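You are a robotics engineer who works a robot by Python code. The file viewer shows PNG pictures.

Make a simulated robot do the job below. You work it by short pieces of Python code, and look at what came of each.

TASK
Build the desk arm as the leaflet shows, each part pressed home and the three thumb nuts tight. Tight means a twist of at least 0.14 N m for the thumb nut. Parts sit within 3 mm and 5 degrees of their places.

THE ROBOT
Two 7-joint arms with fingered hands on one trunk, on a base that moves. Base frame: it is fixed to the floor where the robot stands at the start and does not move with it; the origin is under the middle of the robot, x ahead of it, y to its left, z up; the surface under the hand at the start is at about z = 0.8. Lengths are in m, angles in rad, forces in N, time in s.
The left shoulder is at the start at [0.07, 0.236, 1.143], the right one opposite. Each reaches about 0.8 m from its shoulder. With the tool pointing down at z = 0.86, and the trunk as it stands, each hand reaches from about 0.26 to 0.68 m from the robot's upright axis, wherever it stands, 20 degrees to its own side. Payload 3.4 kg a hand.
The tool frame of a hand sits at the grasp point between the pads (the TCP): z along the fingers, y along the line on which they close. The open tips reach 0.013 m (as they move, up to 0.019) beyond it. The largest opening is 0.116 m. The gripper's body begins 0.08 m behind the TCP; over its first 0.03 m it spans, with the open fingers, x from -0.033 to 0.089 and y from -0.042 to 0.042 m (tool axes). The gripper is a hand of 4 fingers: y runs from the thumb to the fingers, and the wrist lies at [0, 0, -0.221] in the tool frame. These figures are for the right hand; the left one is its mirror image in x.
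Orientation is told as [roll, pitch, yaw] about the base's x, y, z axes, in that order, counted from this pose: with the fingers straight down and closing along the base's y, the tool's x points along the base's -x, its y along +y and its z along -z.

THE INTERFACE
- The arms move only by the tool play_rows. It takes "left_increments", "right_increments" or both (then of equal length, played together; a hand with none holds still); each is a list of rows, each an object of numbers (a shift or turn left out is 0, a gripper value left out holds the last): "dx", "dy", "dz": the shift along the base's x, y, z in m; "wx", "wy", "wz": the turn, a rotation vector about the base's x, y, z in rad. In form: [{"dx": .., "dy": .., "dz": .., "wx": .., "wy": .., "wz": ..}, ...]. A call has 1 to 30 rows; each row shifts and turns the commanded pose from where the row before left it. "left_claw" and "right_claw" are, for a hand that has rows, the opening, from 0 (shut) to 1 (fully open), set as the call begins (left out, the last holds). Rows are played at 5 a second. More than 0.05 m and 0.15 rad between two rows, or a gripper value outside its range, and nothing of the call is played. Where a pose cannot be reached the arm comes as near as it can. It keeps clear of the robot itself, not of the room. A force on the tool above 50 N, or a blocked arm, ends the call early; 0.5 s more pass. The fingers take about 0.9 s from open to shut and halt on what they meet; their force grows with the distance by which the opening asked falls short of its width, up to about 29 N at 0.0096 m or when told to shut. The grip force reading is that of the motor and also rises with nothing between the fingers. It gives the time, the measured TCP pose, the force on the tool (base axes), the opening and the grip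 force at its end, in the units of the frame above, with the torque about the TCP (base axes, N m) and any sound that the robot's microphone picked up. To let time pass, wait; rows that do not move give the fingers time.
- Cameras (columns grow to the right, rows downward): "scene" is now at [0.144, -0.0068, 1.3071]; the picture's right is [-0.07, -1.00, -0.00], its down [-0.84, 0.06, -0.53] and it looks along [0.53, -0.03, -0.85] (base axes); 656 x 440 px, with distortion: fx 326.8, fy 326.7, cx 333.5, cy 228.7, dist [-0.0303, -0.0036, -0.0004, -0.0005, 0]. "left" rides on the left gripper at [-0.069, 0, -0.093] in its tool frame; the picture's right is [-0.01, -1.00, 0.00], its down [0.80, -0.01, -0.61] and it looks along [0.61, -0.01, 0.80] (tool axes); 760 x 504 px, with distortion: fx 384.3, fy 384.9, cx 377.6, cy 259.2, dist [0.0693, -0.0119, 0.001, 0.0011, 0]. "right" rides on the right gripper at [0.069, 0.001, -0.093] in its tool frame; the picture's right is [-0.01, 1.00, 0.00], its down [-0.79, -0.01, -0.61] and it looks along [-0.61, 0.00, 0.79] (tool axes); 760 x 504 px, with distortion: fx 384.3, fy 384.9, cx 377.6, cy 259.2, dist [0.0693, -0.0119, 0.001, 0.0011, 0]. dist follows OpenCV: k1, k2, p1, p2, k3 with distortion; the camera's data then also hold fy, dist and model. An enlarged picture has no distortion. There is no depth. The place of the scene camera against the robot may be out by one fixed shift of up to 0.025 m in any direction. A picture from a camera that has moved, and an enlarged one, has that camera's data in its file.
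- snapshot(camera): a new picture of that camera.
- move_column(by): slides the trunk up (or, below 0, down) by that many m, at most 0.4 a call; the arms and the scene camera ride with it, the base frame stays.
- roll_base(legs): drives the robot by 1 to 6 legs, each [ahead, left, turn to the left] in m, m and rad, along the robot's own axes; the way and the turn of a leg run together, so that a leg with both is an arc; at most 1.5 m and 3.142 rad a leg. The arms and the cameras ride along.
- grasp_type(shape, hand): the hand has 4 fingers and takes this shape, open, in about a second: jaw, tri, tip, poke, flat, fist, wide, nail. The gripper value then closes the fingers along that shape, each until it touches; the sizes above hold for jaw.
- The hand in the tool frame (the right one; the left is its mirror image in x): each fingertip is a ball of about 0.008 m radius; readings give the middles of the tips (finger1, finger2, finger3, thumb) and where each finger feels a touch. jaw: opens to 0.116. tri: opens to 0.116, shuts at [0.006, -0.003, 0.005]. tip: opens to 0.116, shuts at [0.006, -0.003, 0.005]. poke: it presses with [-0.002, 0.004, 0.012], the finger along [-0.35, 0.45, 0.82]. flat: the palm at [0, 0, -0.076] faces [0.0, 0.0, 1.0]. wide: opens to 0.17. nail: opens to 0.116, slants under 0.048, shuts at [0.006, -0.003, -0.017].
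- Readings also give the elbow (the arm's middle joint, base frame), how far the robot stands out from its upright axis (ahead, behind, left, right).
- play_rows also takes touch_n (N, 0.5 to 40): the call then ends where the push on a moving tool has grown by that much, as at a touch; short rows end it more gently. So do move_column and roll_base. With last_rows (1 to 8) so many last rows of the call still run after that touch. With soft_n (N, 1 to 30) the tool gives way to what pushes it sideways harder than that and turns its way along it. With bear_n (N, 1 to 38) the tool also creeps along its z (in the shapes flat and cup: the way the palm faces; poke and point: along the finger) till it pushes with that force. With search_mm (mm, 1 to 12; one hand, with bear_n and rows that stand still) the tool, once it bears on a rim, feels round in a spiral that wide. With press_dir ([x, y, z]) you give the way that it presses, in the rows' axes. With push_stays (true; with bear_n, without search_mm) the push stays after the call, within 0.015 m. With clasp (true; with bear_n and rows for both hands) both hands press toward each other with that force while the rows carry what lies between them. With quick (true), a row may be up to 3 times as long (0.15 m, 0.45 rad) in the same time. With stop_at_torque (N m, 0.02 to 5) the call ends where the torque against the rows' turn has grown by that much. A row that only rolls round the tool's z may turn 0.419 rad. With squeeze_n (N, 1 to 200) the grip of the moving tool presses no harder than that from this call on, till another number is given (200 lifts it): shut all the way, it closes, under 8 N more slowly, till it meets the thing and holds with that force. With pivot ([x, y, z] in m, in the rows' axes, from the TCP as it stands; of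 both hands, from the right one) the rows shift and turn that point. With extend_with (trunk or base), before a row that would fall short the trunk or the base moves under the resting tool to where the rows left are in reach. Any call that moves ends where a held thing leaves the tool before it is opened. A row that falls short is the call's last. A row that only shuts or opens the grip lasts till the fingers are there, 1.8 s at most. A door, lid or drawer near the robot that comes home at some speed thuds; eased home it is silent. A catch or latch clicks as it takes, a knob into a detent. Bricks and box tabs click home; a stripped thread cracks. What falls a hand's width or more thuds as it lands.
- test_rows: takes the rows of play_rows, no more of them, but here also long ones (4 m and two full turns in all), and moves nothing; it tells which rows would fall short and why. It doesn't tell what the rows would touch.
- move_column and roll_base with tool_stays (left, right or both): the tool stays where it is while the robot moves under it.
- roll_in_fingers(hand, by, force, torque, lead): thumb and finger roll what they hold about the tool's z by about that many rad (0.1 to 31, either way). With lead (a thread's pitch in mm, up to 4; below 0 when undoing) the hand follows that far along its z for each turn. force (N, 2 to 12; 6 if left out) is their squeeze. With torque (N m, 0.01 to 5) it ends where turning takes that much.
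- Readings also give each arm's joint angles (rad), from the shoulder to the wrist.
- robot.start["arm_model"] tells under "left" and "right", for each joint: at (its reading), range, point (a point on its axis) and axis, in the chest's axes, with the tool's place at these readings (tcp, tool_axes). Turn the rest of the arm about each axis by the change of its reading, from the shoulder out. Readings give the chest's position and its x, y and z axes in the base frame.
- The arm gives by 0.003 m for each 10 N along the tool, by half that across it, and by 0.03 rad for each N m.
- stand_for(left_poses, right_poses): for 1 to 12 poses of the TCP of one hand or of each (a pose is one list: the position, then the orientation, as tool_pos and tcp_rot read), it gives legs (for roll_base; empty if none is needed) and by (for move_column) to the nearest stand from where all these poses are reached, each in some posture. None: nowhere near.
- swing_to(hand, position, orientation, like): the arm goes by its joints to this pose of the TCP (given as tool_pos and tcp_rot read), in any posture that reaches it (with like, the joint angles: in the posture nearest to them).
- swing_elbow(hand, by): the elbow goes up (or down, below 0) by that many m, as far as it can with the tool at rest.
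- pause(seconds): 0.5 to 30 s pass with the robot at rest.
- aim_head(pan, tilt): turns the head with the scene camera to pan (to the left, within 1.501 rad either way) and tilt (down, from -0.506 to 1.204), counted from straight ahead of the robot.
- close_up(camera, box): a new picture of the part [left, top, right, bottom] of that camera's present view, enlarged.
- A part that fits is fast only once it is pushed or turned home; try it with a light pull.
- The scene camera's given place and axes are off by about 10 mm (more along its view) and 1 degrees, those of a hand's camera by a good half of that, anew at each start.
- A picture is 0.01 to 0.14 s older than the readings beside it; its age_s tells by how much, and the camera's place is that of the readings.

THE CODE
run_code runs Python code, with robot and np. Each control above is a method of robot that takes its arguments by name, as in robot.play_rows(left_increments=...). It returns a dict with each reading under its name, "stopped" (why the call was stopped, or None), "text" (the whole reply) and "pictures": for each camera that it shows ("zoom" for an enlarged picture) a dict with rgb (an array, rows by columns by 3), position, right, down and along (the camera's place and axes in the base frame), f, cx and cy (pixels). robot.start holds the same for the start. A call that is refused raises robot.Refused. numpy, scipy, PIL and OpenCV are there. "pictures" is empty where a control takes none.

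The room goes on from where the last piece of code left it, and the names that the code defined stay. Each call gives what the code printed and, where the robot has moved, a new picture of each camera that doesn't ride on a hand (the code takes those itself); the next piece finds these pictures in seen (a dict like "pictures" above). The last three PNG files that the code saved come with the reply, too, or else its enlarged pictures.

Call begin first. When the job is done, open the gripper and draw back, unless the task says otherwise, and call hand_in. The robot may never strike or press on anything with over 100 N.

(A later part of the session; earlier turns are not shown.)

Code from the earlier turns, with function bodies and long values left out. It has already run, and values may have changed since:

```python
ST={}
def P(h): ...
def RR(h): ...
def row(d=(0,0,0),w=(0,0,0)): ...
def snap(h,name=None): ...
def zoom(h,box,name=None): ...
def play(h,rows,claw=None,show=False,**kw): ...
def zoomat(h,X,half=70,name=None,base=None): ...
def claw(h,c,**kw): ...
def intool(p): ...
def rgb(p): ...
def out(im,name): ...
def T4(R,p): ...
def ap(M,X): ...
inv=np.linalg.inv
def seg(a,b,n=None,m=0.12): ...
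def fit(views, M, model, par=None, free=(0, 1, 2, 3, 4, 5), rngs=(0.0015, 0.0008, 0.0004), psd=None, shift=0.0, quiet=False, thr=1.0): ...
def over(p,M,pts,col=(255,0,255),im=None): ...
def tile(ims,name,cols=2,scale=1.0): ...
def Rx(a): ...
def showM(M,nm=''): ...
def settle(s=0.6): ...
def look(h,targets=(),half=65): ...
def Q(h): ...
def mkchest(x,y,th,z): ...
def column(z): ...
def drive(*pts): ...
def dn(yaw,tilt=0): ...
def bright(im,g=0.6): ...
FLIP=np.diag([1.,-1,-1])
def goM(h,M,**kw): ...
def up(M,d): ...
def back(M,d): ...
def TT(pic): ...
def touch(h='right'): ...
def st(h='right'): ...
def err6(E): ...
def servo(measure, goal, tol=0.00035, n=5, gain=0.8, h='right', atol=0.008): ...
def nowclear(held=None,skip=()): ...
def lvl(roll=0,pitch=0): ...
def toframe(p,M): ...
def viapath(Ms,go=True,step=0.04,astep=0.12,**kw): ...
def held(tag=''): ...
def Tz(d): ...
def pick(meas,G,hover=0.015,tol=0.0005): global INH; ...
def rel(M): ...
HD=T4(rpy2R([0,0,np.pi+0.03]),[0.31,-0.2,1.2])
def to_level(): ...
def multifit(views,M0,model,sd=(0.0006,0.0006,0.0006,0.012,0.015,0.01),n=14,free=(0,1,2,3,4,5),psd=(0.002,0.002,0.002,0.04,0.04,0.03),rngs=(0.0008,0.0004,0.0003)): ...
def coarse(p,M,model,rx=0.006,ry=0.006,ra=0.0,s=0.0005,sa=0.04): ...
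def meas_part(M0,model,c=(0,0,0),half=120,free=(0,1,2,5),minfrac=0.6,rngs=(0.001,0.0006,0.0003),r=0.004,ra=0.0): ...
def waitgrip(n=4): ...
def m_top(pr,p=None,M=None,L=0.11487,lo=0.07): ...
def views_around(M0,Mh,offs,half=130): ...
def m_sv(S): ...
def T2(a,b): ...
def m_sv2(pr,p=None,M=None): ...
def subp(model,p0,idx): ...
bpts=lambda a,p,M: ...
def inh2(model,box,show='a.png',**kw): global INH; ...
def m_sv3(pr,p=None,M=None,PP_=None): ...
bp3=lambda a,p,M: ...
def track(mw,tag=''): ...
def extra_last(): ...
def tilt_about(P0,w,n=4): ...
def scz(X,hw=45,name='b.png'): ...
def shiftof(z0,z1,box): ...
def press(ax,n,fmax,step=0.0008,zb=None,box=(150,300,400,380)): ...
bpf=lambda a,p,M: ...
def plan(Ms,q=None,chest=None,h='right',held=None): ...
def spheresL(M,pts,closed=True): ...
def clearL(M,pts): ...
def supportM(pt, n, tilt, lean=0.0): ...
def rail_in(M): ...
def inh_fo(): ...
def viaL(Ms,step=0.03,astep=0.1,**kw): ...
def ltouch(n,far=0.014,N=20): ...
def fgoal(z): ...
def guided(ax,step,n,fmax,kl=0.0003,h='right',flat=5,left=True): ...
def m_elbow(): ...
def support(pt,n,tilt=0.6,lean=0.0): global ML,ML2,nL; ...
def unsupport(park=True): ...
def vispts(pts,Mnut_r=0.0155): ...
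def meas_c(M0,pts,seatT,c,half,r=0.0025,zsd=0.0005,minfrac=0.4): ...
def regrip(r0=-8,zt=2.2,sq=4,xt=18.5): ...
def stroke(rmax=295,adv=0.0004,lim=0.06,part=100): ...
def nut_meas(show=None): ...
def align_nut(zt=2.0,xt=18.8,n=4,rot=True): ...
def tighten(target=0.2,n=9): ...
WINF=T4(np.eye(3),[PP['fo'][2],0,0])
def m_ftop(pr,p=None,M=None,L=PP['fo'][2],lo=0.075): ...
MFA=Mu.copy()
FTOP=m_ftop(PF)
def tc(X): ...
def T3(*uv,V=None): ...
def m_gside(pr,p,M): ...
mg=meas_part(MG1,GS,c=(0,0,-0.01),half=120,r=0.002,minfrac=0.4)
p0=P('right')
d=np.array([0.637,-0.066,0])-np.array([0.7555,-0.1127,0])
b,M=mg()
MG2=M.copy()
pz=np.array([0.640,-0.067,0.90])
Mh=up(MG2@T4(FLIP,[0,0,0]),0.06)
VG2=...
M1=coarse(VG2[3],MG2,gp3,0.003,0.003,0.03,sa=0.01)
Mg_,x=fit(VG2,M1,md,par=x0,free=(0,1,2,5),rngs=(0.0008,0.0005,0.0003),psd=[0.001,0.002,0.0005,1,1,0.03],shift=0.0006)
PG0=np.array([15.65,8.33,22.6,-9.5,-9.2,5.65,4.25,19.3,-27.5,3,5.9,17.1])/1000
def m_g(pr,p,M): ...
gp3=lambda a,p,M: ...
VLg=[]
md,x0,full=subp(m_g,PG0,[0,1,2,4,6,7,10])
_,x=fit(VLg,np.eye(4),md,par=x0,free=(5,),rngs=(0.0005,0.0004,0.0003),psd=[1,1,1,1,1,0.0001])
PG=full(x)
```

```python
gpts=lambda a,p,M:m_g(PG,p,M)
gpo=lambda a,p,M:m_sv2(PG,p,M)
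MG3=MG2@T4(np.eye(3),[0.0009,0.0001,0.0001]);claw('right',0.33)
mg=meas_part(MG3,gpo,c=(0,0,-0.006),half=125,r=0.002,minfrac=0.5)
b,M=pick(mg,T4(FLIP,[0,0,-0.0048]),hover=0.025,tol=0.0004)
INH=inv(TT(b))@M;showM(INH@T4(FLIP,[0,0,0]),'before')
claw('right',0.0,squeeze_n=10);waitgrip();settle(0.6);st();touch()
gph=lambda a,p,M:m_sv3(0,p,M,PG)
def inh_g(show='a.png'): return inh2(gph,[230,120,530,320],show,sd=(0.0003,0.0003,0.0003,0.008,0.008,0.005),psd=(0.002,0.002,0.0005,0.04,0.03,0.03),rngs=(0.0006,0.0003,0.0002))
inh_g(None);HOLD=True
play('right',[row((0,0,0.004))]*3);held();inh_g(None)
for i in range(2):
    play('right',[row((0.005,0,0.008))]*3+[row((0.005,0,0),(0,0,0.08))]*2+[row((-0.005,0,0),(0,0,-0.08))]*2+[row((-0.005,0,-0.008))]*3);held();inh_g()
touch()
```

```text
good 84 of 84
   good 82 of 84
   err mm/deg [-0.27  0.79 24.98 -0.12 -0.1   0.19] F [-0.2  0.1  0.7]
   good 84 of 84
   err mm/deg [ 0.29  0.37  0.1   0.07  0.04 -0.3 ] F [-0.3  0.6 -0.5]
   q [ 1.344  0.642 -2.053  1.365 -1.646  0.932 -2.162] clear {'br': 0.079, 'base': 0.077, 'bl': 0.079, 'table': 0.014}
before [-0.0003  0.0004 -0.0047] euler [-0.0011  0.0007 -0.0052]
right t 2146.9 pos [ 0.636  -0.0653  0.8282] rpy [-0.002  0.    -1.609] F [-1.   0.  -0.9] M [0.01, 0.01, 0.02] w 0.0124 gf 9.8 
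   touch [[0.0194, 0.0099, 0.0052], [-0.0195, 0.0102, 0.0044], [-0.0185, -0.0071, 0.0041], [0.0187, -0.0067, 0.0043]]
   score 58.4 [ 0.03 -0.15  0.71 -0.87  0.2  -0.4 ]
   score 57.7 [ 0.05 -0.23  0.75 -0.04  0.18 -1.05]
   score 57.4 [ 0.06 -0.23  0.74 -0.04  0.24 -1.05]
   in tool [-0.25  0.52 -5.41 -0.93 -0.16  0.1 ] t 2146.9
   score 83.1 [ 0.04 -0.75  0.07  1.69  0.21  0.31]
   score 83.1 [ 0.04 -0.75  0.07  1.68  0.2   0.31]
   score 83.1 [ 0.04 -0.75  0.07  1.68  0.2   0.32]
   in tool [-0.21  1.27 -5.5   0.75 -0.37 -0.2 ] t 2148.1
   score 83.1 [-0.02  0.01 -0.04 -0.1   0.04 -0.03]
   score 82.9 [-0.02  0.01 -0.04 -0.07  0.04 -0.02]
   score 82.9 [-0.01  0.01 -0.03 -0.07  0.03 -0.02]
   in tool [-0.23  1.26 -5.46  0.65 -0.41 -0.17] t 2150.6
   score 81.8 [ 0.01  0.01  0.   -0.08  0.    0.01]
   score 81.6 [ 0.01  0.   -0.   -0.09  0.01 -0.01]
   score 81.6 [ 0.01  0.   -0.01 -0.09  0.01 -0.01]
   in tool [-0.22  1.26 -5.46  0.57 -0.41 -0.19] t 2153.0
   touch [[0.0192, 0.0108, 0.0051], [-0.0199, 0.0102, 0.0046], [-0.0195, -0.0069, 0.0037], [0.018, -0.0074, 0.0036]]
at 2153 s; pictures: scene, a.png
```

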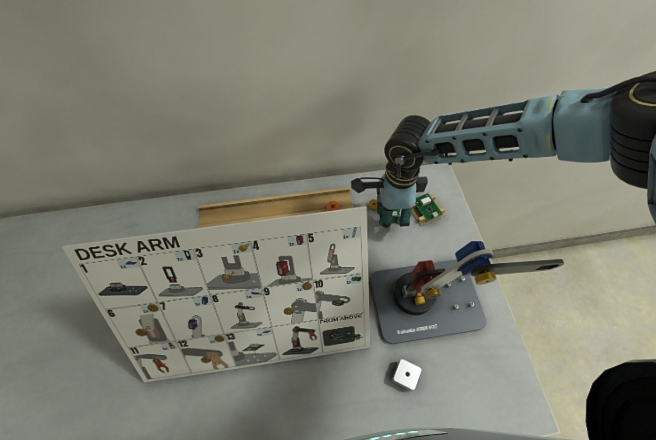

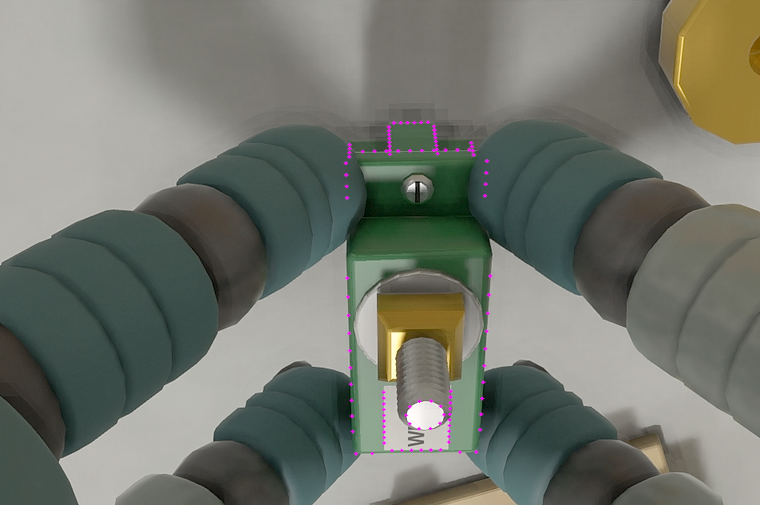

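```python
Mc=T4(RR('right'),P('right'))
viapath([up(Mc,0.10),T4(dn(3.6),[0.64,-0.09,1.08]),T4(dn(3.2),[0.62,-0.11,1.17])],step=0.03,astep=0.14);held()
column(1.38);viapath([rel(HD)],step=0.03,astep=0.1);held()
ptF=ap(MFA,[0.072,0,-0.0055]);MR=MFA@WINF@Tz(0.02)@inv(INH)
for bp in[(-0.08,-0.13,-0.15,1.38),(-0.07,-0.12,-0.2,1.38)]:
    C=mkchest(*bp);print(bp)
    for tl in(0.0,0.15):
        ML=supportM(ptF,MFA[:3,2],tl);plan([back(ML,0.1),ML],Q('left'),C,'left')
    plan([back(MR,0.06),MR],np.array([0.9,0.8,-1.9,1.9,-1.1,-1.4,-0.8]),C)
```

```text
right t 2156.9 pos [ 0.6175 -0.1108  1.1687] rpy [ 0.     0.001 -3.089] F [-0.4 -0.6 -0.4] M [0.0, -0.01, 0.01] w 0.0124 gf 9.9 
   q [ 2.049  1.023 -1.876  1.803 -1.312  1.62  -0.728] clear {}
column [0.1216, 0.0855, 1.3785] None 
right t 2159.9 pos [ 0.5319 -0.1414  1.2379] rpy [-0.004 -0.001 -3.043] F [ 0.4 -0.3  0.1] M [0.03, 0.06, -0.04] w 0.0124 gf 9.7 
   q [ 2.11   1.325 -1.866  2.189 -1.332  1.682 -0.663] clear {}
(-0.08, -0.13, -0.15, 1.38)
   [ 0.454 -0.195  1.127] q [ 1.65  0.15 -1.81  1.16 -1.41  1.4  -0.37] elbow [0.3  0.07 1.4 ] mg 0.55 {'up': 0.072, 'bl': 0.079, 'fa': 0.072}
   [ 0.454 -0.195  1.027] q [ 1.47  0.08 -1.88  1.03 -1.49  1.24 -0.41] elbow [0.3  0.05 1.34] mg 0.49 {'up': -0.003, 'bl': 0.003, 'fa': -0.002}
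   [ 0.453 -0.179  1.126] q [ 1.67  0.33 -1.82  1.35 -1.38  1.24 -0.37] elbow [0.3  0.11 1.4 ] mg 0.73 {'up': 0.063, 'bl': 0.069, 'fa': 0.067}
   [ 0.454 -0.194  1.027] q [ 1.48  0.21 -1.89  1.18 -1.46  1.09 -0.41] elbow [0.3  0.08 1.35] mg 0.61 {'up': -0.009, 'bl': -0.006, 'fa': -0.003}
   [ 0.35  -0.243  1.012] q [ 0.69  0.51 -1.95  1.69 -1.1  -1.47 -0.83] elbow [ 0.09 -0.5   1.18] mg 0.54 {'fa': 0.06}
   [ 0.41  -0.239  1.014] q [ 0.75  0.44 -1.88  1.55 -1.03 -1.34 -0.78] elbow [ 0.11 -0.49  1.19] mg 0.67 {'up': 0.075, 'bl': 0.075, 'fa': 0.001}
(-0.07, -0.12, -0.2, 1.38)
   [ 0.454 -0.195  1.127] q [ 1.66  0.22 -1.82  1.26 -1.41  1.39 -0.29] elbow [0.32 0.08 1.4 ] mg 0.62 {'up': 0.072, 'bl': 0.079, 'fa': 0.072}
   [ 0.454 -0.195  1.027] q [ 1.48  0.16 -1.89  1.15 -1.51  1.23 -0.32] elbow [0.32 0.06 1.35] mg 0.56 {'up': -0.003, 'bl': 0.003, 'fa': -0.002}
   [ 0.453 -0.179  1.126] q [ 1.67  0.4  -1.82  1.45 -1.41  1.23 -0.29] elbow [0.32 0.12 1.4 ] mg 0.75 {'up': 0.063, 'bl': 0.069, 'fa': 0.067}
   [ 0.454 -0.194  1.027] q [ 1.49  0.29 -1.89  1.28 -1.5   1.08 -0.32] elbow [0.32 0.1  1.35] mg 0.68 {'up': -0.009, 'bl': -0.006, 'fa': -0.003}
   [ 0.35  -0.243  1.012] q [ 0.7   0.51 -1.97  1.7  -1.12 -1.44 -0.82] elbow [ 0.09 -0.5   1.18] mg 0.57 {'fa': 0.06}
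   [ 0.41  -0.239  1.014] q [ 0.76  0.43 -1.91  1.55 -1.05 -1.32 -0.78] elbow [ 0.11 -0.49  1.19] mg 0.66 {'up': 0.075, 'bl': 0.075, 'fa': 0.001}
at 2160 s; pictures: scene
```

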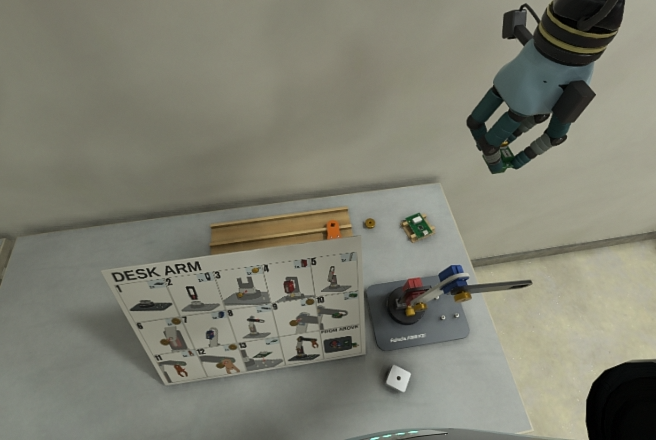

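```python
upF=MFA[:3,1]*np.sign(MFA[2,1])
ptF=ap(MFA,[0.073,0,-0.0055])+upF*0.006
C=mkchest(-0.07,-0.13,-0.2,1.38)
for tl in(-0.1,-0.2):
    ML=supportM(ptF,MFA[:3,2],tl);plan([back(ML,0.1),ML],Q('left'),C,'left')
drive((-0.08,0.06,0.05),(-0.075,-0.13,-0.2));held();st('left')
to_level();held()
viapath([T4(lvl(0.9),[0.30,-0.40,1.08]),back(MR,0.065)],step=0.03,astep=0.14);held();inh_g()
```

```text
[ 0.455 -0.208  1.132] q [ 1.66  0.12 -1.81  1.14 -1.42  1.5  -0.31] elbow [0.32 0.04 1.4 ] mg 0.51 {}
   [ 0.454 -0.198  1.033] q [ 1.48  0.1  -1.89  1.08 -1.52  1.34 -0.32] elbow [0.32 0.04 1.35] mg 0.50 {'up': 0.008, 'bl': 0.015, 'fa': -0.0}
   [ 0.456 -0.218  1.131] q [ 1.64 -0.02 -1.82  0.96 -1.44  1.6  -0.35] elbow [0.31 0.   1.39] mg 0.38 {}
   [ 0.454 -0.198  1.033] q [ 1.46  0.   -1.88  0.94 -1.55  1.44 -0.35] elbow [0.31 0.01 1.34] mg 0.41 {'up': 0.014, 'bl': 0.021, 'fa': -0.001}
base [-0.0728 -0.1368 -0.211 ] None 
left t 2163.3 pos [0.4067 0.0993 1.3183] rpy [-0.003 -0.006  0.099] F [-0.5 -0.7  0.3] M [0.05, 0.01, 0.0] w 0.0 gf 9.7 
right t 2164.1 pos [ 0.2318 -0.4952  1.2414] rpy [-0.001  0.003  2.878] F [-0.5 -0.2 -0.2] M [0.01, -0.04, 0.0] w 0.0119 gf 10.1 
   q [ 2.115  1.339 -1.861  2.194 -1.333  1.693 -0.661] clear {}
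right t 2165.7 pos [ 0.2369 -0.5522  1.1797] rpy [0.007 0.395 2.929] F [ 0.1 -1.3 -0.8] M [0.0, 0.0, 0.01] w 0.0119 gf 10.5 
   q [ 1.988  1.766 -1.937  2.438 -1.848  1.358 -0.86 ] clear {}
    [ 1.878  1.689 -2.068  2.325 -1.707  0.773 -1.175]
    [ 1.763  1.604 -2.196  2.204 -1.527  0.173 -1.527]
    [ 1.597  1.484 -2.295  2.073 -1.328 -0.468 -1.869]
    [ 1.243  1.379 -2.222  1.944 -1.147 -1.124 -2.164]
right t 2172.6 pos [ 0.3423 -0.605   1.0999] rel.level [-0.2948  0.0043 -0.0021] F [-0.1  0.3  0.4] M [-0.01, 0.01, -0.02] w 0.012 gf 10.3 
right t 2176.8 pos [ 0.3461 -0.244   1.0154] rel.level [0.0022 0.0369 1.7824] F [ 0.3  0.3 -0.4] M [0.01, 0.0, 0.01] w 0.012 gf 9.4 
   q [ 0.665  0.473 -1.909  1.686 -1.134 -1.405 -0.873] clear {'fa': 0.066}
   score 87.4 [ 0.2   0.16 -0.1  -0.57  0.28  0.42]
   score 87.2 [ 0.2   0.17 -0.1  -0.61  0.27  0.45]
   score 87.1 [ 0.2   0.16 -0.1  -0.59  0.3   0.41]
   in tool [-0.02  1.09 -5.36 -0.   -0.68 -0.61] t 2176.8
at 2177 s; pictures: scene, a.png
```

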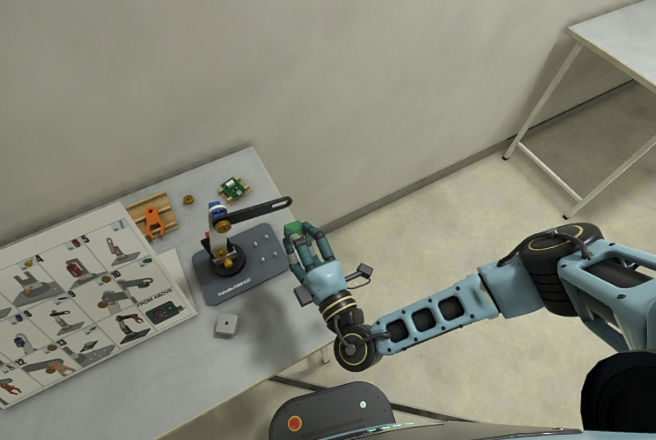

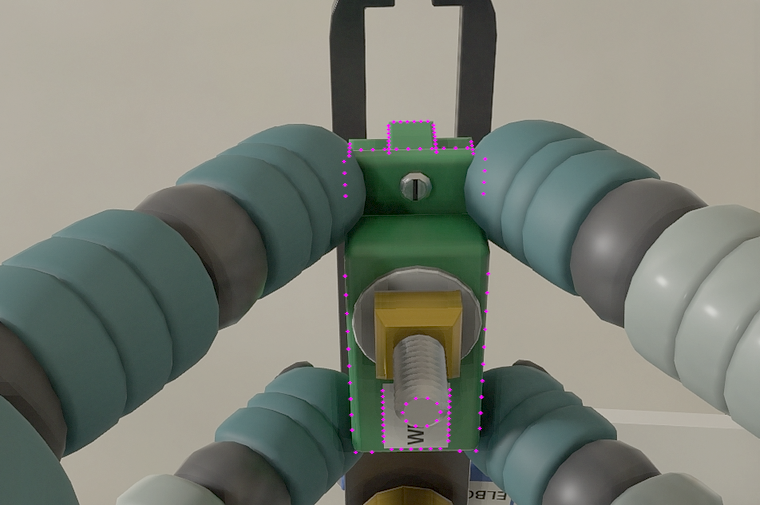

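```python
ML=supportM(ptF,MFA[:3,2],-0.18);plan([T4(np.eye(3),-MFA[:3,2]*0.015)@ML],h='left')
support(ptF,MFA[:3,2],-0.18);held()
Mc=T4(RR('right'),P('right'));VF=[]
FT2=FTOP[FTOP[:,0]>0.112]
for d in([-0.01,0.035,0],[-0.01,-0.035,0],[-0.01,0,0]):
    goM('right',Mc@T4(np.eye(3),d),step=0.015,q=True);b,zs=look('right',[ap(MFA,[0.12,0,0])],100);VF.append(zs[0])
M1=coarse(VF[2],MFA,FT2,0.005,0.005,0,s=0.0003)
M2,_=fit(VF,M1,lambda a,p,M:FT2,free=(0,1,2,5),rngs=(0.0015,0.0008,0.0005,0.0003),psd=[0.003,0.003,0.003,0.02,0.02,0.01],shift=0.0006);print(err6(inv(MFA)@M2))
tile([bright(over(v,Mi,FT2)) for v,Mi in zip(VF,fit.Ms)],'a.png',2);scz(ap(MFA,[0.08,0,0]),50)
```

```text
[ 0.469 -0.197  1.033] q [ 1.46  0.   -1.88  0.84 -1.53  1.43 -0.44] elbow [0.3  0.   1.34] mg 0.40 {'up': 0.013, 'bl': 0.02, 'fa': 0.014}
left t 2180.7 pos [ 0.472  -0.207   1.0937] rpy [ 0.181 -0.004  0.057] F [0.2 0.2 0.6] M [-0.01, -0.03, 0.01] w 0.0 gf 9.7 
   qL [ 1.581  0.021 -1.855  0.923 -1.468  1.515 -0.417] {'up': 0.058, 'bl': 0.066, 'fa': 0.05}
left t 2182.3 pos [ 0.4695 -0.1988  1.0309] rpy [ 0.185 -0.001  0.067] F [-0.7 -0.4 -0.2] M [-0.01, -0.01, 0.02] w 0.0 gf 9.4 
   qL [ 1.466  0.009 -1.902  0.871 -1.515  1.414 -0.422] {'up': 0.012, 'bl': 0.019, 'fa': 0.012}
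   left at 2.9 f 0.8 6
fit n 155 of 159 med mm 0.020 d [ 0.0009 -0.      0.0012  0.0017] par mm []
[-0.23 -0.53  1.24  0.    0.    0.1 ]
at 2198 s; pictures: scene, a.png, b.png
```

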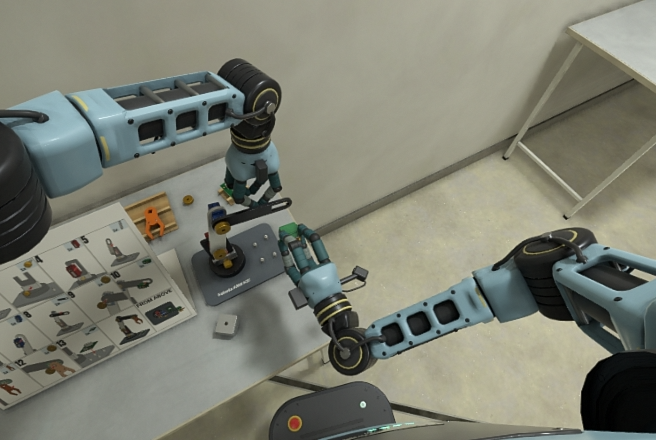

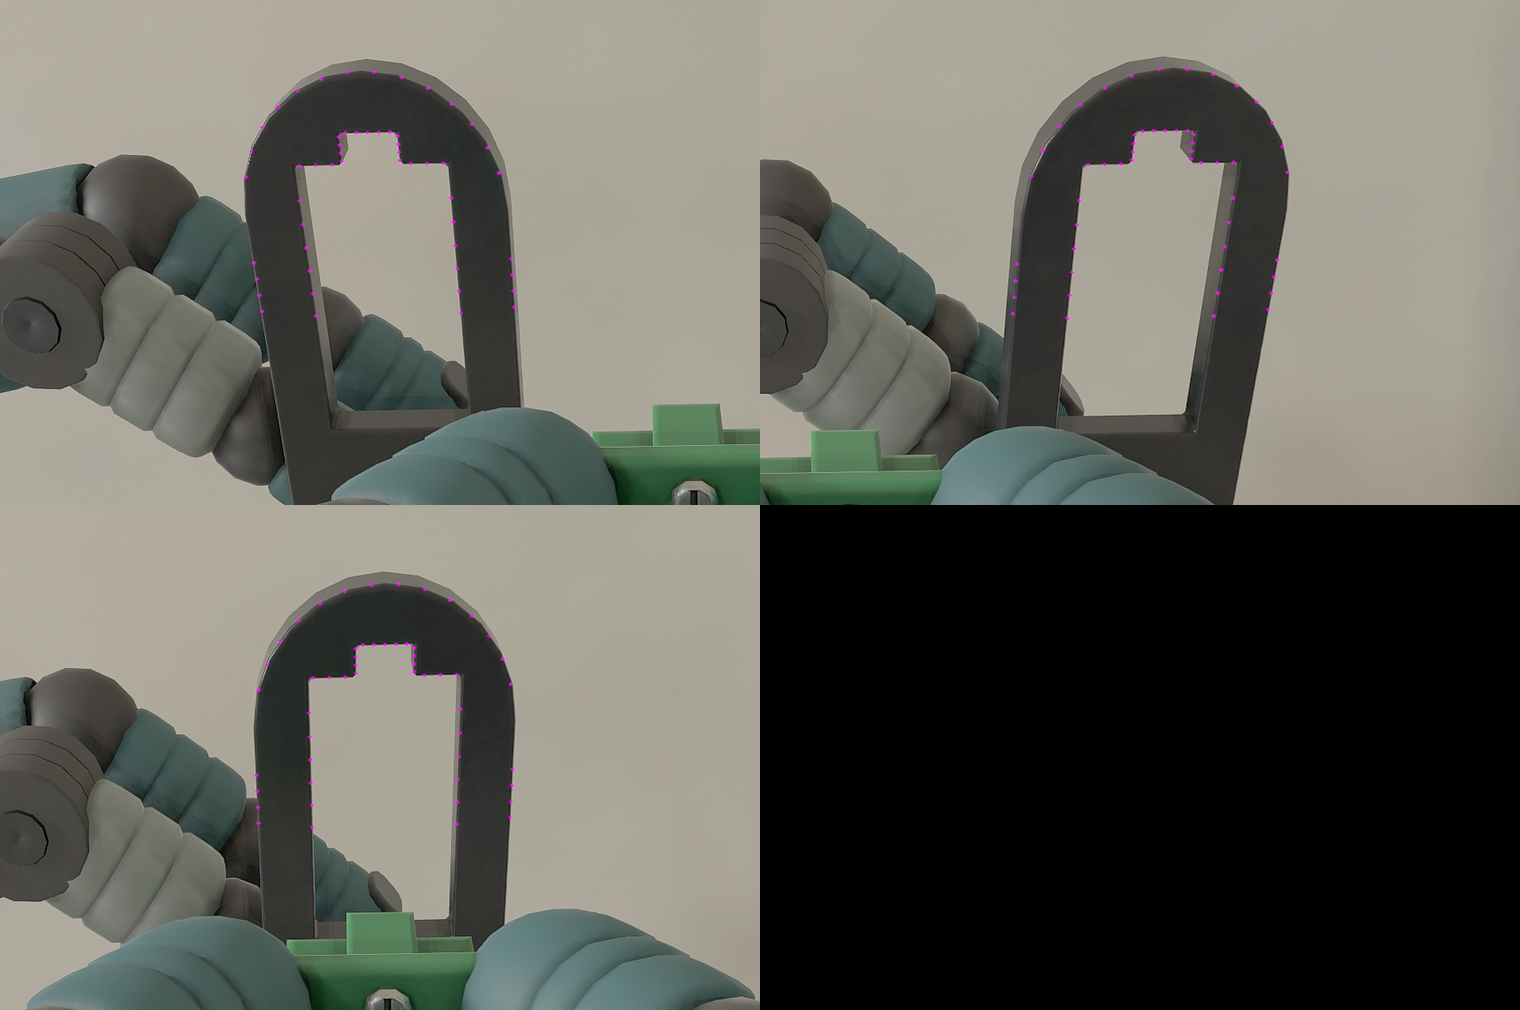

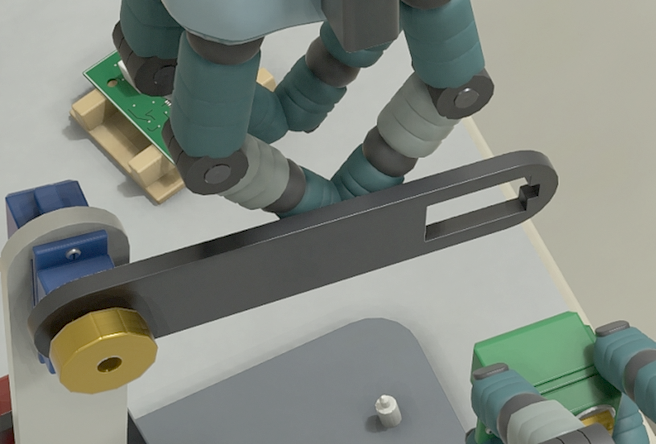

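```python
MFA=M2.copy();FT3=FTOP[FTOP[:,0]>0.119]
mw=meas_c(MFA,FT3,WINF,(0.126,0,0),90,zsd=0.0007)
b,seat=servo(mw,Tz(0.05),tol=0.0005,n=2)
inh_g(None)
b,seat=servo(mw,Tz(0.0365),tol=0.00025,n=4);print(err6(inv(MFA)@mw.last))
mw.show('a.png',gph);scz(ap(MFA,[0.11,0,0.01]),30)
```

```text
good 39 of 39
   err mm/deg [-7.95  2.84 31.89 -0.64  0.53 -0.  ] F [-0.1  1.2 -0.2]
   good 37 of 39
   err mm/deg [-0.33  0.52 -1.87 -0.01 -0.42  0.14] F [-0.3  0.3  0. ]
   good 39 of 39
   err mm/deg [-0.15 -0.35  0.41  0.1   0.12 -0.32] F [ 0.2 -0.4 -1.5]
   score 86.1 [ 0.5   0.04  0.86  0.25  0.48 -0.17]
   score 86.0 [ 0.12 -0.01  0.1   0.31  0.14 -0.18]
   score 86.0 [ 0.11 -0.01  0.09  0.32  0.14 -0.19]
   in tool [ 0.49  1.05 -6.21  0.25 -1.16 -0.43] t 2202.0
   good 39 of 39
   err mm/deg [ 0.32 -0.32 14.75  0.36  0.6  -0.48] F [ 0.4 -0.4 -0.6]
   good 32 of 32
   err mm/deg [ 0.51  0.35 -0.08  0.14  0.08  0.13] F [ 0.   0.4 -0.7]
   good 33 of 35
   err mm/deg [ 0.22 -0.44  0.58  0.12  0.08  0.03] F [ 0.1  0.1 -0.4]
   good 33 of 35
   err mm/deg [0.18 0.01 0.11 0.12 0.08 0.13] F [ 0.2 -0.1 -0.9]
[ 0.18 -0.28  0.66  0.    0.    0.06]
at 2206 s; pictures: scene, a.png, b.png
```

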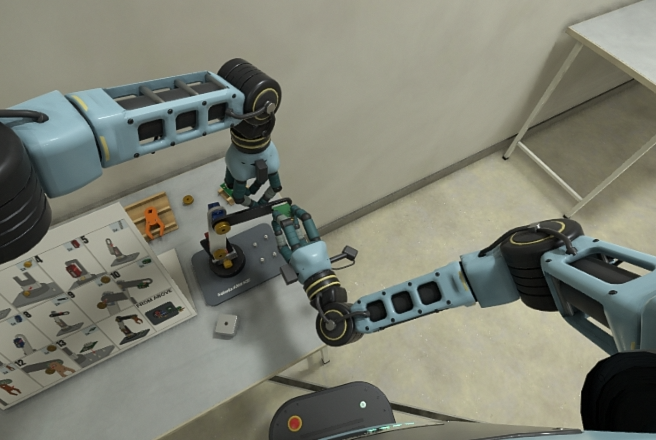

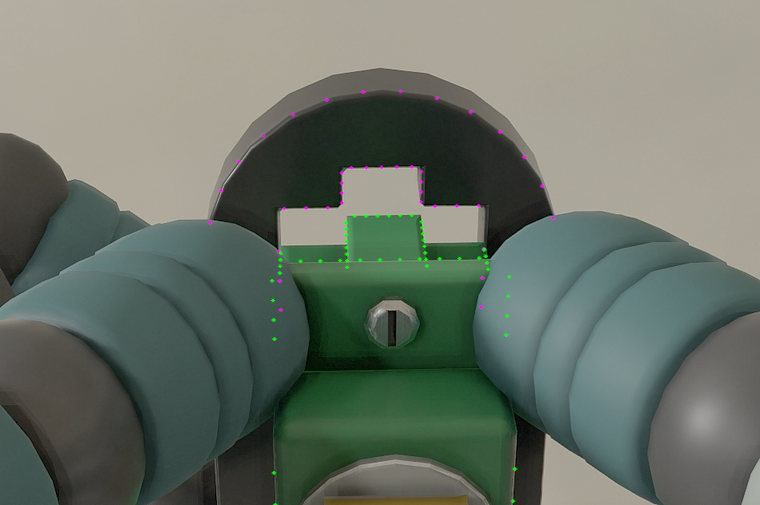

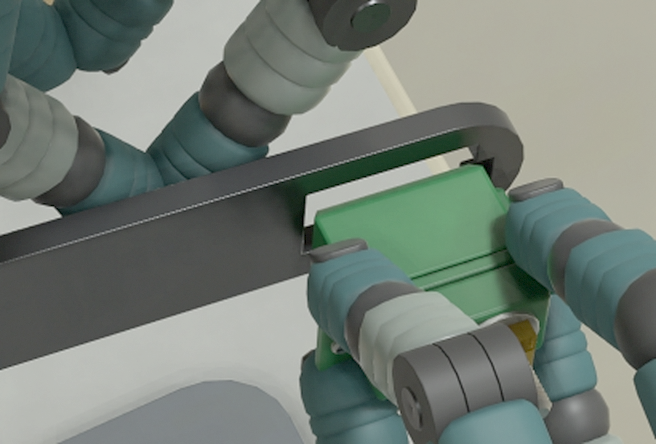

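```python
AXG=-seat[:3,2];SEG=seat.copy();settle()
guided(AXG,0.001,22,3.0,kl=0.0003)
z=zoom('right',[250,60,510,232]);out(bright(rgb(z)),'a.png');scz(ap(MFA,[0.11,0,0.0]),30)
```

```text
0 along 0.0 f_ax -0.3 f_tool [0.4 0.6 0.3] M [-0.05 -0.02 -0.01] L 1.4 
   1 along 1.8 f_ax 0.2 f_tool [-0.2 -0.1 -0.2] M [ 0.04  0.01 -0.01] L 1.2 
   2 along 2.8 f_ax 0.2 f_tool [ 0.1  0.3 -0.2] M [-0.01  0.01  0.01] L 1.2 
   3 along 3.9 f_ax -0.0 f_tool [0.1 0.4 0. ] M [ 0.01  0.02 -0.  ] L 1.2 
   4 along 4.6 f_ax 1.2 f_tool [ 0.6 -0.6 -1.2] M [ 0.01  0.02 -0.02] L 1.8 
   5 along 5.7 f_ax 2.2 f_tool [ 1.1  0.  -2.2] M [-0.   -0.   -0.02] L 2.7 
   6 along 7.4 f_ax 0.1 f_tool [ 0.1  0.6 -0.1] M [-0.01 -0.03 -0.01] L 1.1 
   7 along 9.4 f_ax 0.5 f_tool [ 0.5 -0.1 -0.5] M [-0.03  0.03  0.  ] L 1.2 
   8 along 9.3 f_ax -0.1 f_tool [-0.  -0.   0.1] M [-0.   -0.01 -0.01] L 1.1 
   9 along 10.4 f_ax 0.4 f_tool [ 0.3 -0.1 -0.4] M [ 0.05  0.02 -0.  ] L 1.1 
   10 along 11.7 f_ax -0.1 f_tool [0.2 0.5 0.2] M [ 0.    0.01 -0.  ] L 1.0 
   11 along 11.0 f_ax -0.2 f_tool [ 0.1 -0.1  0.2] M [-0.02 -0.02  0.06] L 1.4 
   12 along 12.9 f_ax 0.8 f_tool [-0.1 -1.4 -0.8] M [ 0.02 -0.    0.01] L 1.4 
   13 along 15.4 f_ax 0.3 f_tool [ 0.4  0.6 -0.3] M [0.02 0.02 0.01] L 1.5 
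   14 along 15.9 f_ax 0.2 f_tool [ 1.5 -0.7 -0.1] M [0.02 0.02 0.03] L 1.3 
   15 along 16.0 f_ax 0.9 f_tool [ 0.5  0.2 -0.9] M [ 0.01 -0.02 -0.01] L 2.0 
   16 along 17.7 f_ax 2.5 f_tool [ 0.9  0.5 -2.5] M [ 0.02 -0.04  0.03] L 3.1 
   17 along 17.1 f_ax 4.8 f_tool [ 0.5  0.1 -4.7] M [ 0.04 -0.09  0.02] L 4.4
at 2225 s; pictures: scene, a.png, b.png
```

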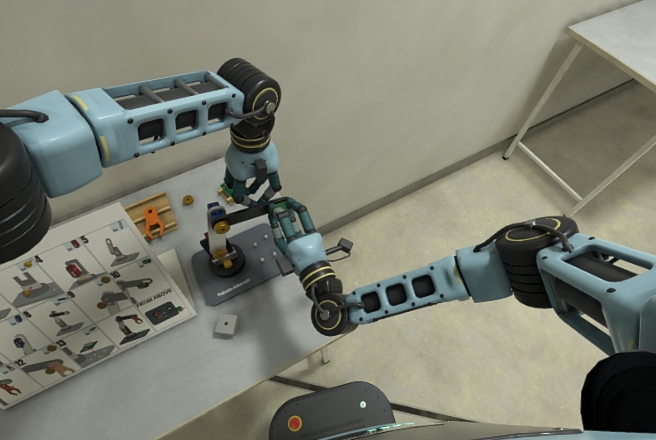

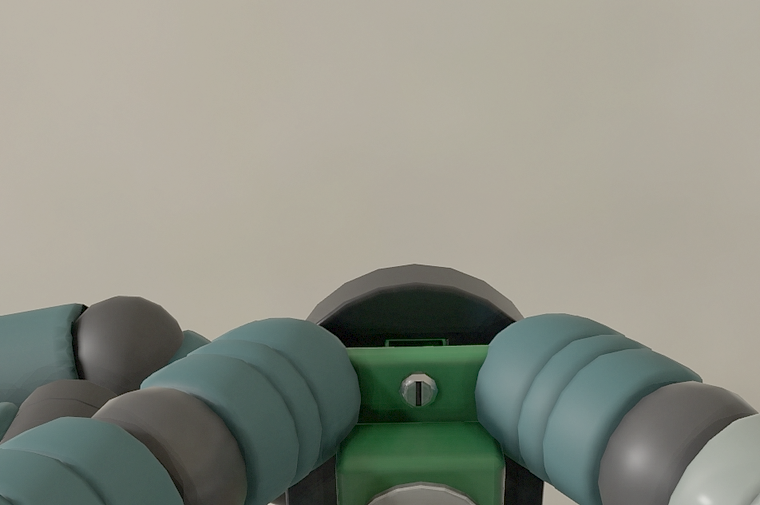

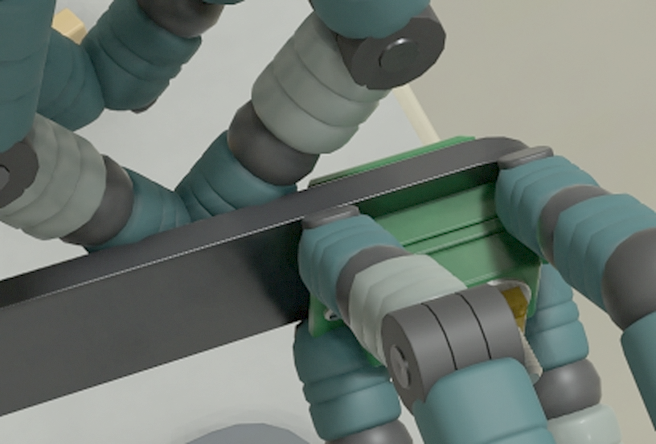

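```python
HOLD=False
play('right',[row(-AXG*0.001)]*2);settle();st()
claw('right',0.2);settle(1.0);st();touch()
z=zoom('right',[230,120,530,320]);out(bright(rgb(z)),'a.png');scz(ap(MFA,[0.11,0,0.0]),30)
```

```text
right t 2226.8 pos [ 0.4085 -0.2398  1.0132] rel.level [-0.0022  0.0601  1.7828] F [-1.4  0.7 -0.3] M [-0.02, 0.01, 0.02] w 0.0123 gf 10.1 
right t 2229.2 pos [ 0.4089 -0.2399  1.0133] rel.level [-0.0029  0.0611  1.7858] F [0.  0.1 0.1] M [-0.01, 0.01, -0.02] w 0.0222 gf 0.0 
   touch None
at 2229 s; pictures: scene, a.png, b.png
```

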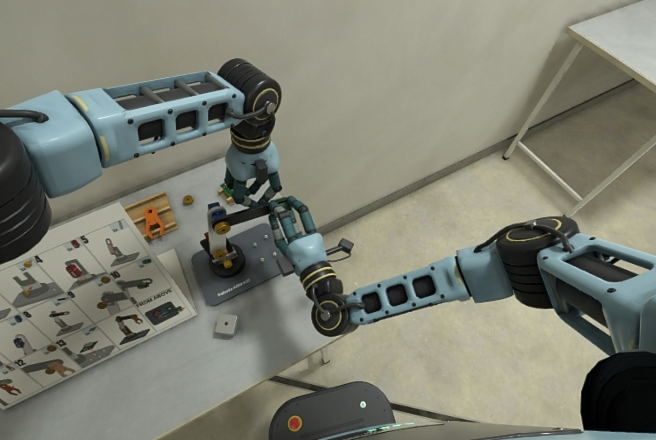

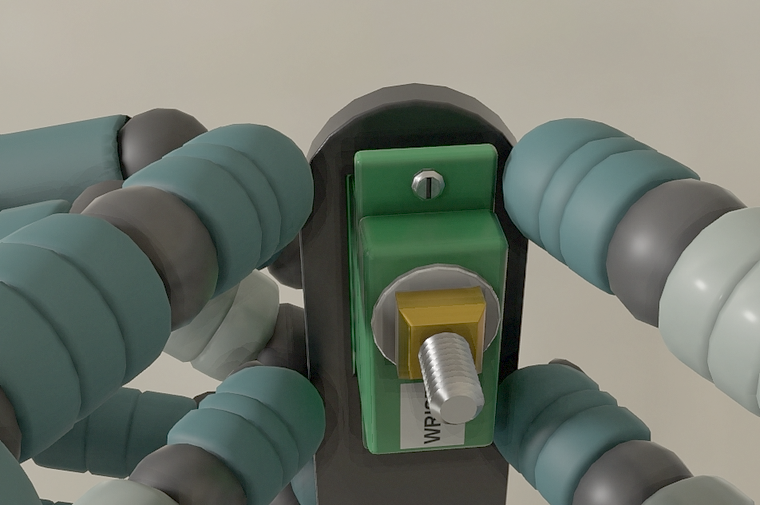

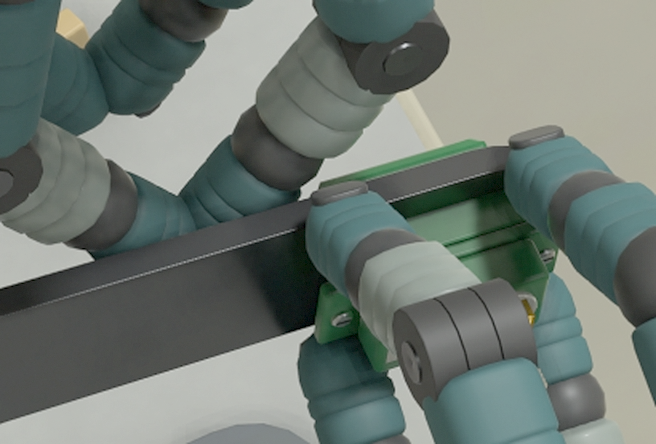

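```python
import inspect
print(AXG,SEG);st();st('left');print(ST['right_fingertips'] if 'right_fingertips' in ST else [k for k in ST])
p=snap('right','a.png');s=snap('scene','b.png');zoomat('scene',SEG[:3,3],60,'c.png',s)
```

```text
[0.9975 0.0622 0.0346] [[ 0.0681 -0.0208 -0.9975  0.4228]
 [-0.9759 -0.209  -0.0622 -0.2377]
 [-0.2072  0.9777 -0.0346  1.0127]
 [ 0.      0.      0.      1.    ]]
right t 2229.2 pos [ 0.4089 -0.2399  1.0133] rel.level [-0.0029  0.0611  1.7858] F [0.  0.1 0.1] M [-0.01, 0.01, -0.02] w 0.0222 gf 0.0 
left t 2229.2 pos [ 0.4509 -0.1998  1.0306] rpy [ 0.181 -0.001  0.066] F [ 1.2 -0.8  0.9] M [-0.03, 0.04, -0.02] w 0.0 gf 10.1 
[[0.0188, 0.0187, 0.0045], [-0.0193, 0.0201, 0.0051], [-0.0192, -0.0195, 0.0052], [0.018, -0.0191, 0.0045]]
at 2229 s; pictures: a.png, b.png, c.png
```

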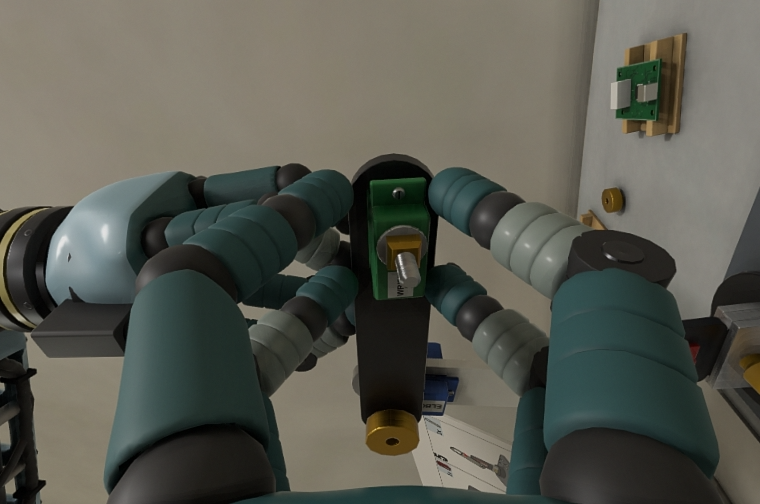

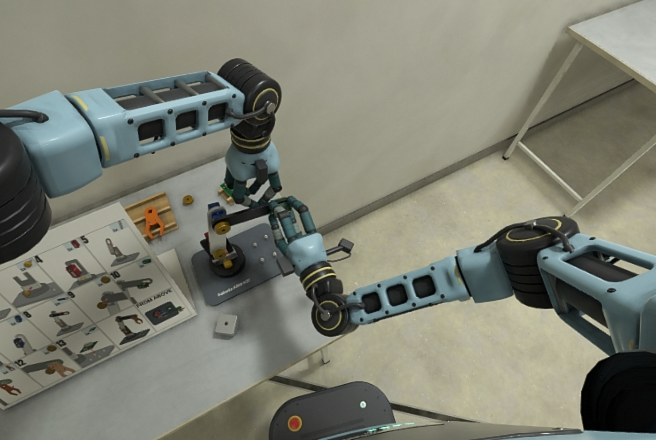

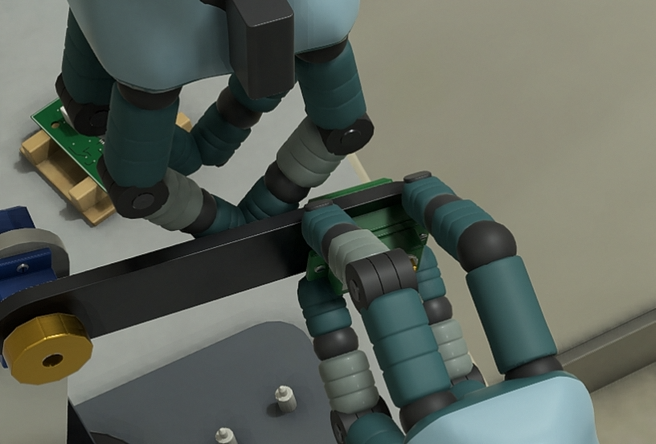

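```python
print(PG)
claw('right',0.26)
play('right',[row(-AXG*0.003)]*7,touch_n=2);settle()
st()
p=intool(zoom('right',[280,150,480,283]))
M0=inv(TT(snap('right')) if False else T4(RR('right'),P('right')))@SEG@Tz(0.008)
out(bright(over(p,M0,gph(0,p,M0) if callable(gph) else gph)),'a.png')
showM(M0@T4(FLIP,[0,0,0]),'exp')
```

```text
[ 0.0156  0.0084  0.0226 -0.0095 -0.0091  0.0057  0.0042  0.0193 -0.0275  0.003   0.0058  0.0171]
right t 2232.2 pos [ 0.3882 -0.2415  1.0133] rel.level [-0.0057  0.0592  1.7838] F [ 0.  -0.6  0.5] M [0.0, 0.01, 0.0] w 0.0299 gf 0.0 
exp [-0.0018  0.0021  0.0267] euler [ 0.0015 -0.0221 -0.0046]
at 2232 s; pictures: scene, a.png
```

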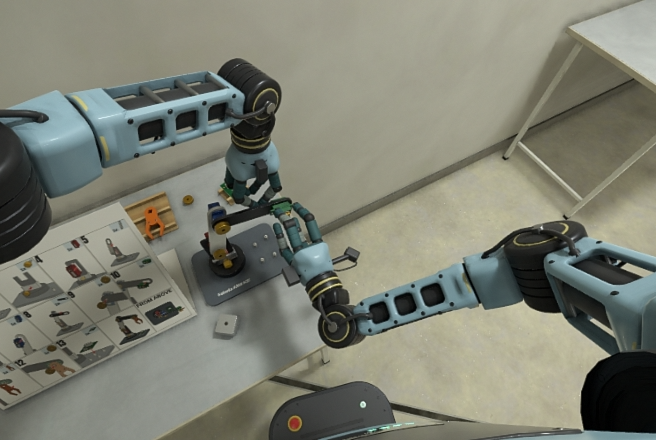

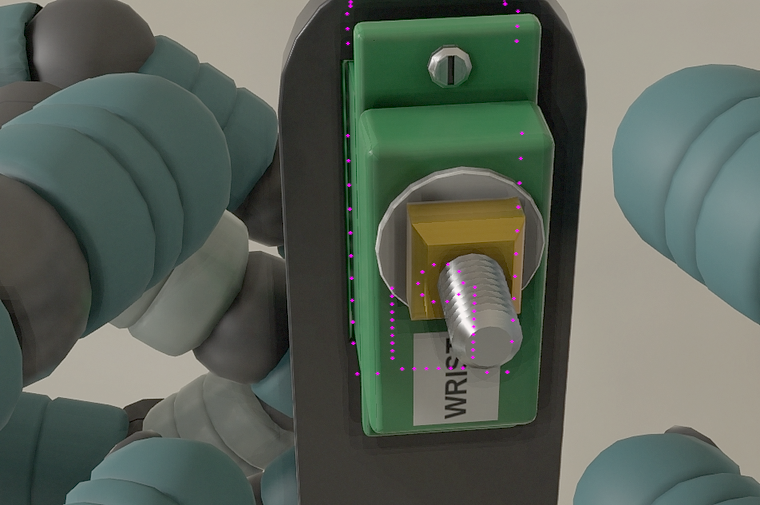

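```python
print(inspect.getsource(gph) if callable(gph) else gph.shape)
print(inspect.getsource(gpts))
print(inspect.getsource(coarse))
p=intool(zoom('right',[270,130,490,276]))
Mg=M0@T4(np.eye(3),[0,0,-0.016])@T4(Rx(0.1),[0,0,0])@T4(np.eye(3),[0,0,0.016])
Mg2=M0@T4(np.eye(3),[0,0,-0.016])@T4(Rx(-0.1),[0,0,0])@T4(np.eye(3),[0,0,0.016])
md=gpo
ims=[]
for M in (Mg,Mg2):
    ims.append(bright(over(p,M,md(0,p,M) if callable(md) else md)))
tile(ims,'a.png')
```

```text
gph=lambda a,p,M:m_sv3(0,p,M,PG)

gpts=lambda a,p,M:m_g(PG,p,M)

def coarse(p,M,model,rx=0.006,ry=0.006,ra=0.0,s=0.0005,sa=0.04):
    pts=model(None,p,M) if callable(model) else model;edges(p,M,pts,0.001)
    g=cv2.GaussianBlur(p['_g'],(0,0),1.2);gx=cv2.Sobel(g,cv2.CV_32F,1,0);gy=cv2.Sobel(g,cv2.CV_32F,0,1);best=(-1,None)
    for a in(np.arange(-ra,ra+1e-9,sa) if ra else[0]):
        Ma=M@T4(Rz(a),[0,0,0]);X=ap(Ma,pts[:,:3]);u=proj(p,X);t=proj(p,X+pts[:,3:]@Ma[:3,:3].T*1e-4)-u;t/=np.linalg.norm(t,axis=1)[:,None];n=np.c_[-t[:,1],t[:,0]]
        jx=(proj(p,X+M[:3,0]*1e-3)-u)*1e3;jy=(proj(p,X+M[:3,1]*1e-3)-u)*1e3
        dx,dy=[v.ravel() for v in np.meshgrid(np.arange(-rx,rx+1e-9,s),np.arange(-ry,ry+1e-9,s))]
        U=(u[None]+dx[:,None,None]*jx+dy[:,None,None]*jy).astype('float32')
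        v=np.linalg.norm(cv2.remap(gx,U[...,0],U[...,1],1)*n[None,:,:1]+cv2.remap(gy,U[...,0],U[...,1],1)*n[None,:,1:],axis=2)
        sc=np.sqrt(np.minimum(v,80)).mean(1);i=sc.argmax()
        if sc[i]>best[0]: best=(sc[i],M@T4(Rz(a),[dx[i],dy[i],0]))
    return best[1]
at 2232 s; pictures: a.png
```

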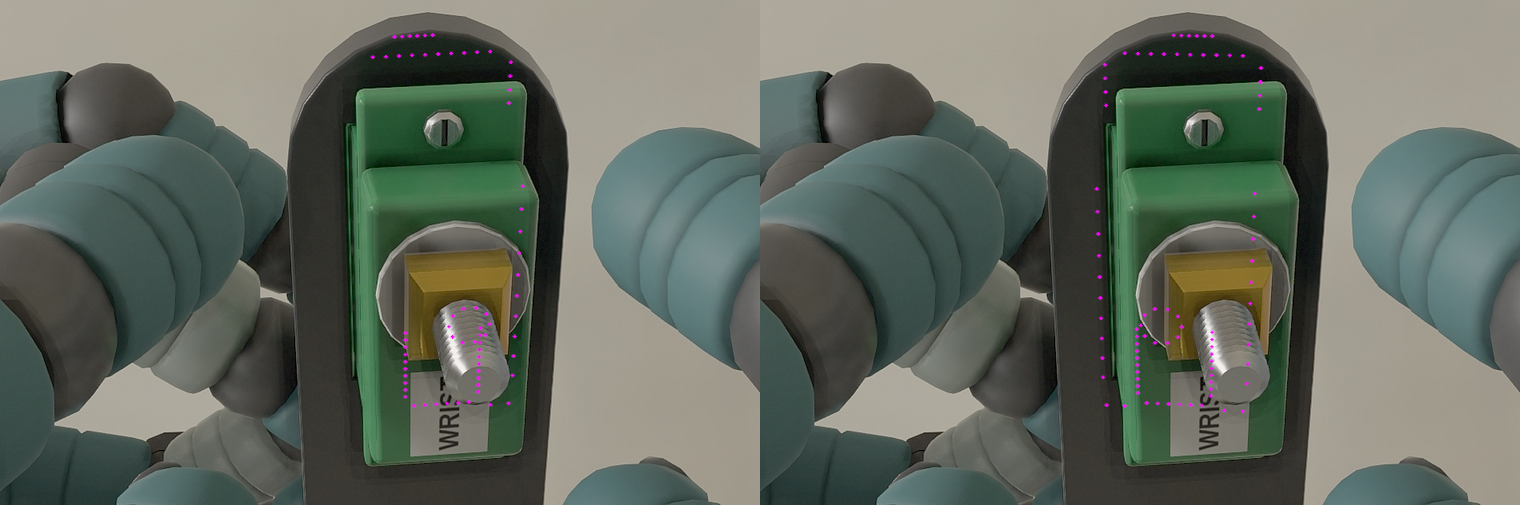

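```python
Mg=M0@Tz(0.012)@T4(np.eye(3),[0,0,-0.022])@T4(Rx(0.08),[0,0,0])@T4(np.eye(3),[0,0,0.022])
Mg=coarse(p,Mg,md,0.003,0.003,0,s=0.00025)
Mg=multifit([p],Mg,md,n=10,sd=(0.0005,0.0005,0.0005,0.02,0.015,0.008),psd=(0.002,0.002,0.001,0.08,0.04,0.03),rngs=(0.0008,0.0004,0.0002))
showM(Mg@T4(FLIP,[0,0,0]),'servo in tool')
out(bright(over(p,Mg,md(0,p,Mg))),'a.png')
```

```text
score 55.3 [-0.49 -0.02 -0.81  0.17 -0.73 -0.04]
   score 55.1 [-0.44 -0.   -0.69  0.63 -0.93  0.  ]
   score 55.0 [-0.44  0.   -0.68  0.66 -0.95  0.  ]
servo in tool [-0.0008  0.0041  0.0157] euler [ 0.0845 -0.0095 -0.0028]
at 2232 s; pictures: a.png
```

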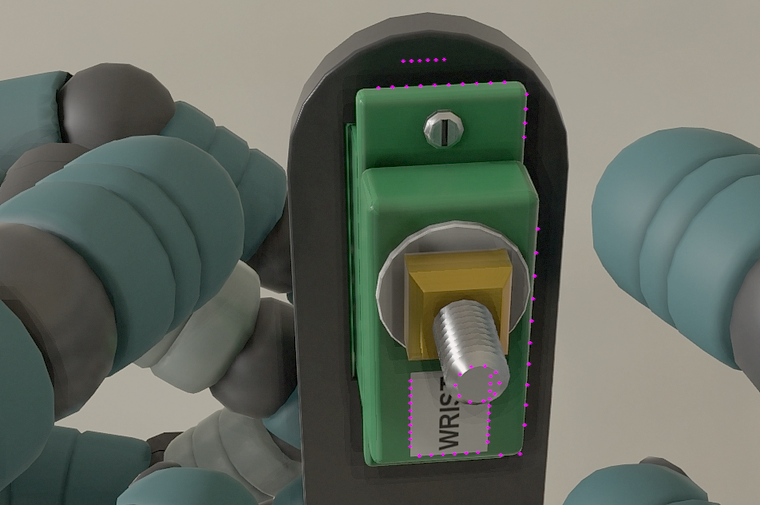

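```python
R=RR('right')
play('right',[row(R@np.array([-0.0009,0.0033,-0.001]))])
claw('right',0.0,squeeze_n=14);settle();settle();st();touch()
print(np.array(ST['right_fingertips'])*1000)
e=guided(AXG,0.001,6,2.0,kl=0.0002);touch()
zoom('right',[260,130,500,290],'a.png')
```

```text
right t 2235.9 pos [ 0.3863 -0.2391  1.0101] rel.level [-0.0043  0.061   1.7838] F [ 0.  -0.5  0. ] M [0.0, -0.02, -0.02] w 0.0 gf 13.9 
   touch None
[[ 18.9   5.5   5.3]
 [-19.2   5.    3.9]
 [-18.6  -4.9   4.5]
 [ 18.1  -4.1   3.8]]
   0 along 1.6 f_ax 0.1 f_tool [-0.1 -0.2 -0.1] M [-0.05 -0.03 -0.03] L 1.1 
   1 along 2.7 f_ax 0.6 f_tool [ 0.1  0.4 -0.6] M [-0.01 -0.02  0.04] L 1.3 
   2 along 4.2 f_ax 0.4 f_tool [ 0.  -0.1 -0.4] M [-0.02  0.03  0.02] L 1.2 
   3 along 5.8 f_ax 0.1 f_tool [ 0.1  0.  -0.1] M [-0.   -0.01 -0.01] L 1.3 
   4 along 5.8 f_ax 0.2 f_tool [-0.3 -0.2 -0.2] M [-0.02  0.01 -0.02] L 1.3 
   5 along 8.8 f_ax -0.4 f_tool [0.2 0.1 0.4] M [ 0.01 -0.04  0.03] L 1.5 
   touch None
at 2242 s; pictures: scene, a.png
```

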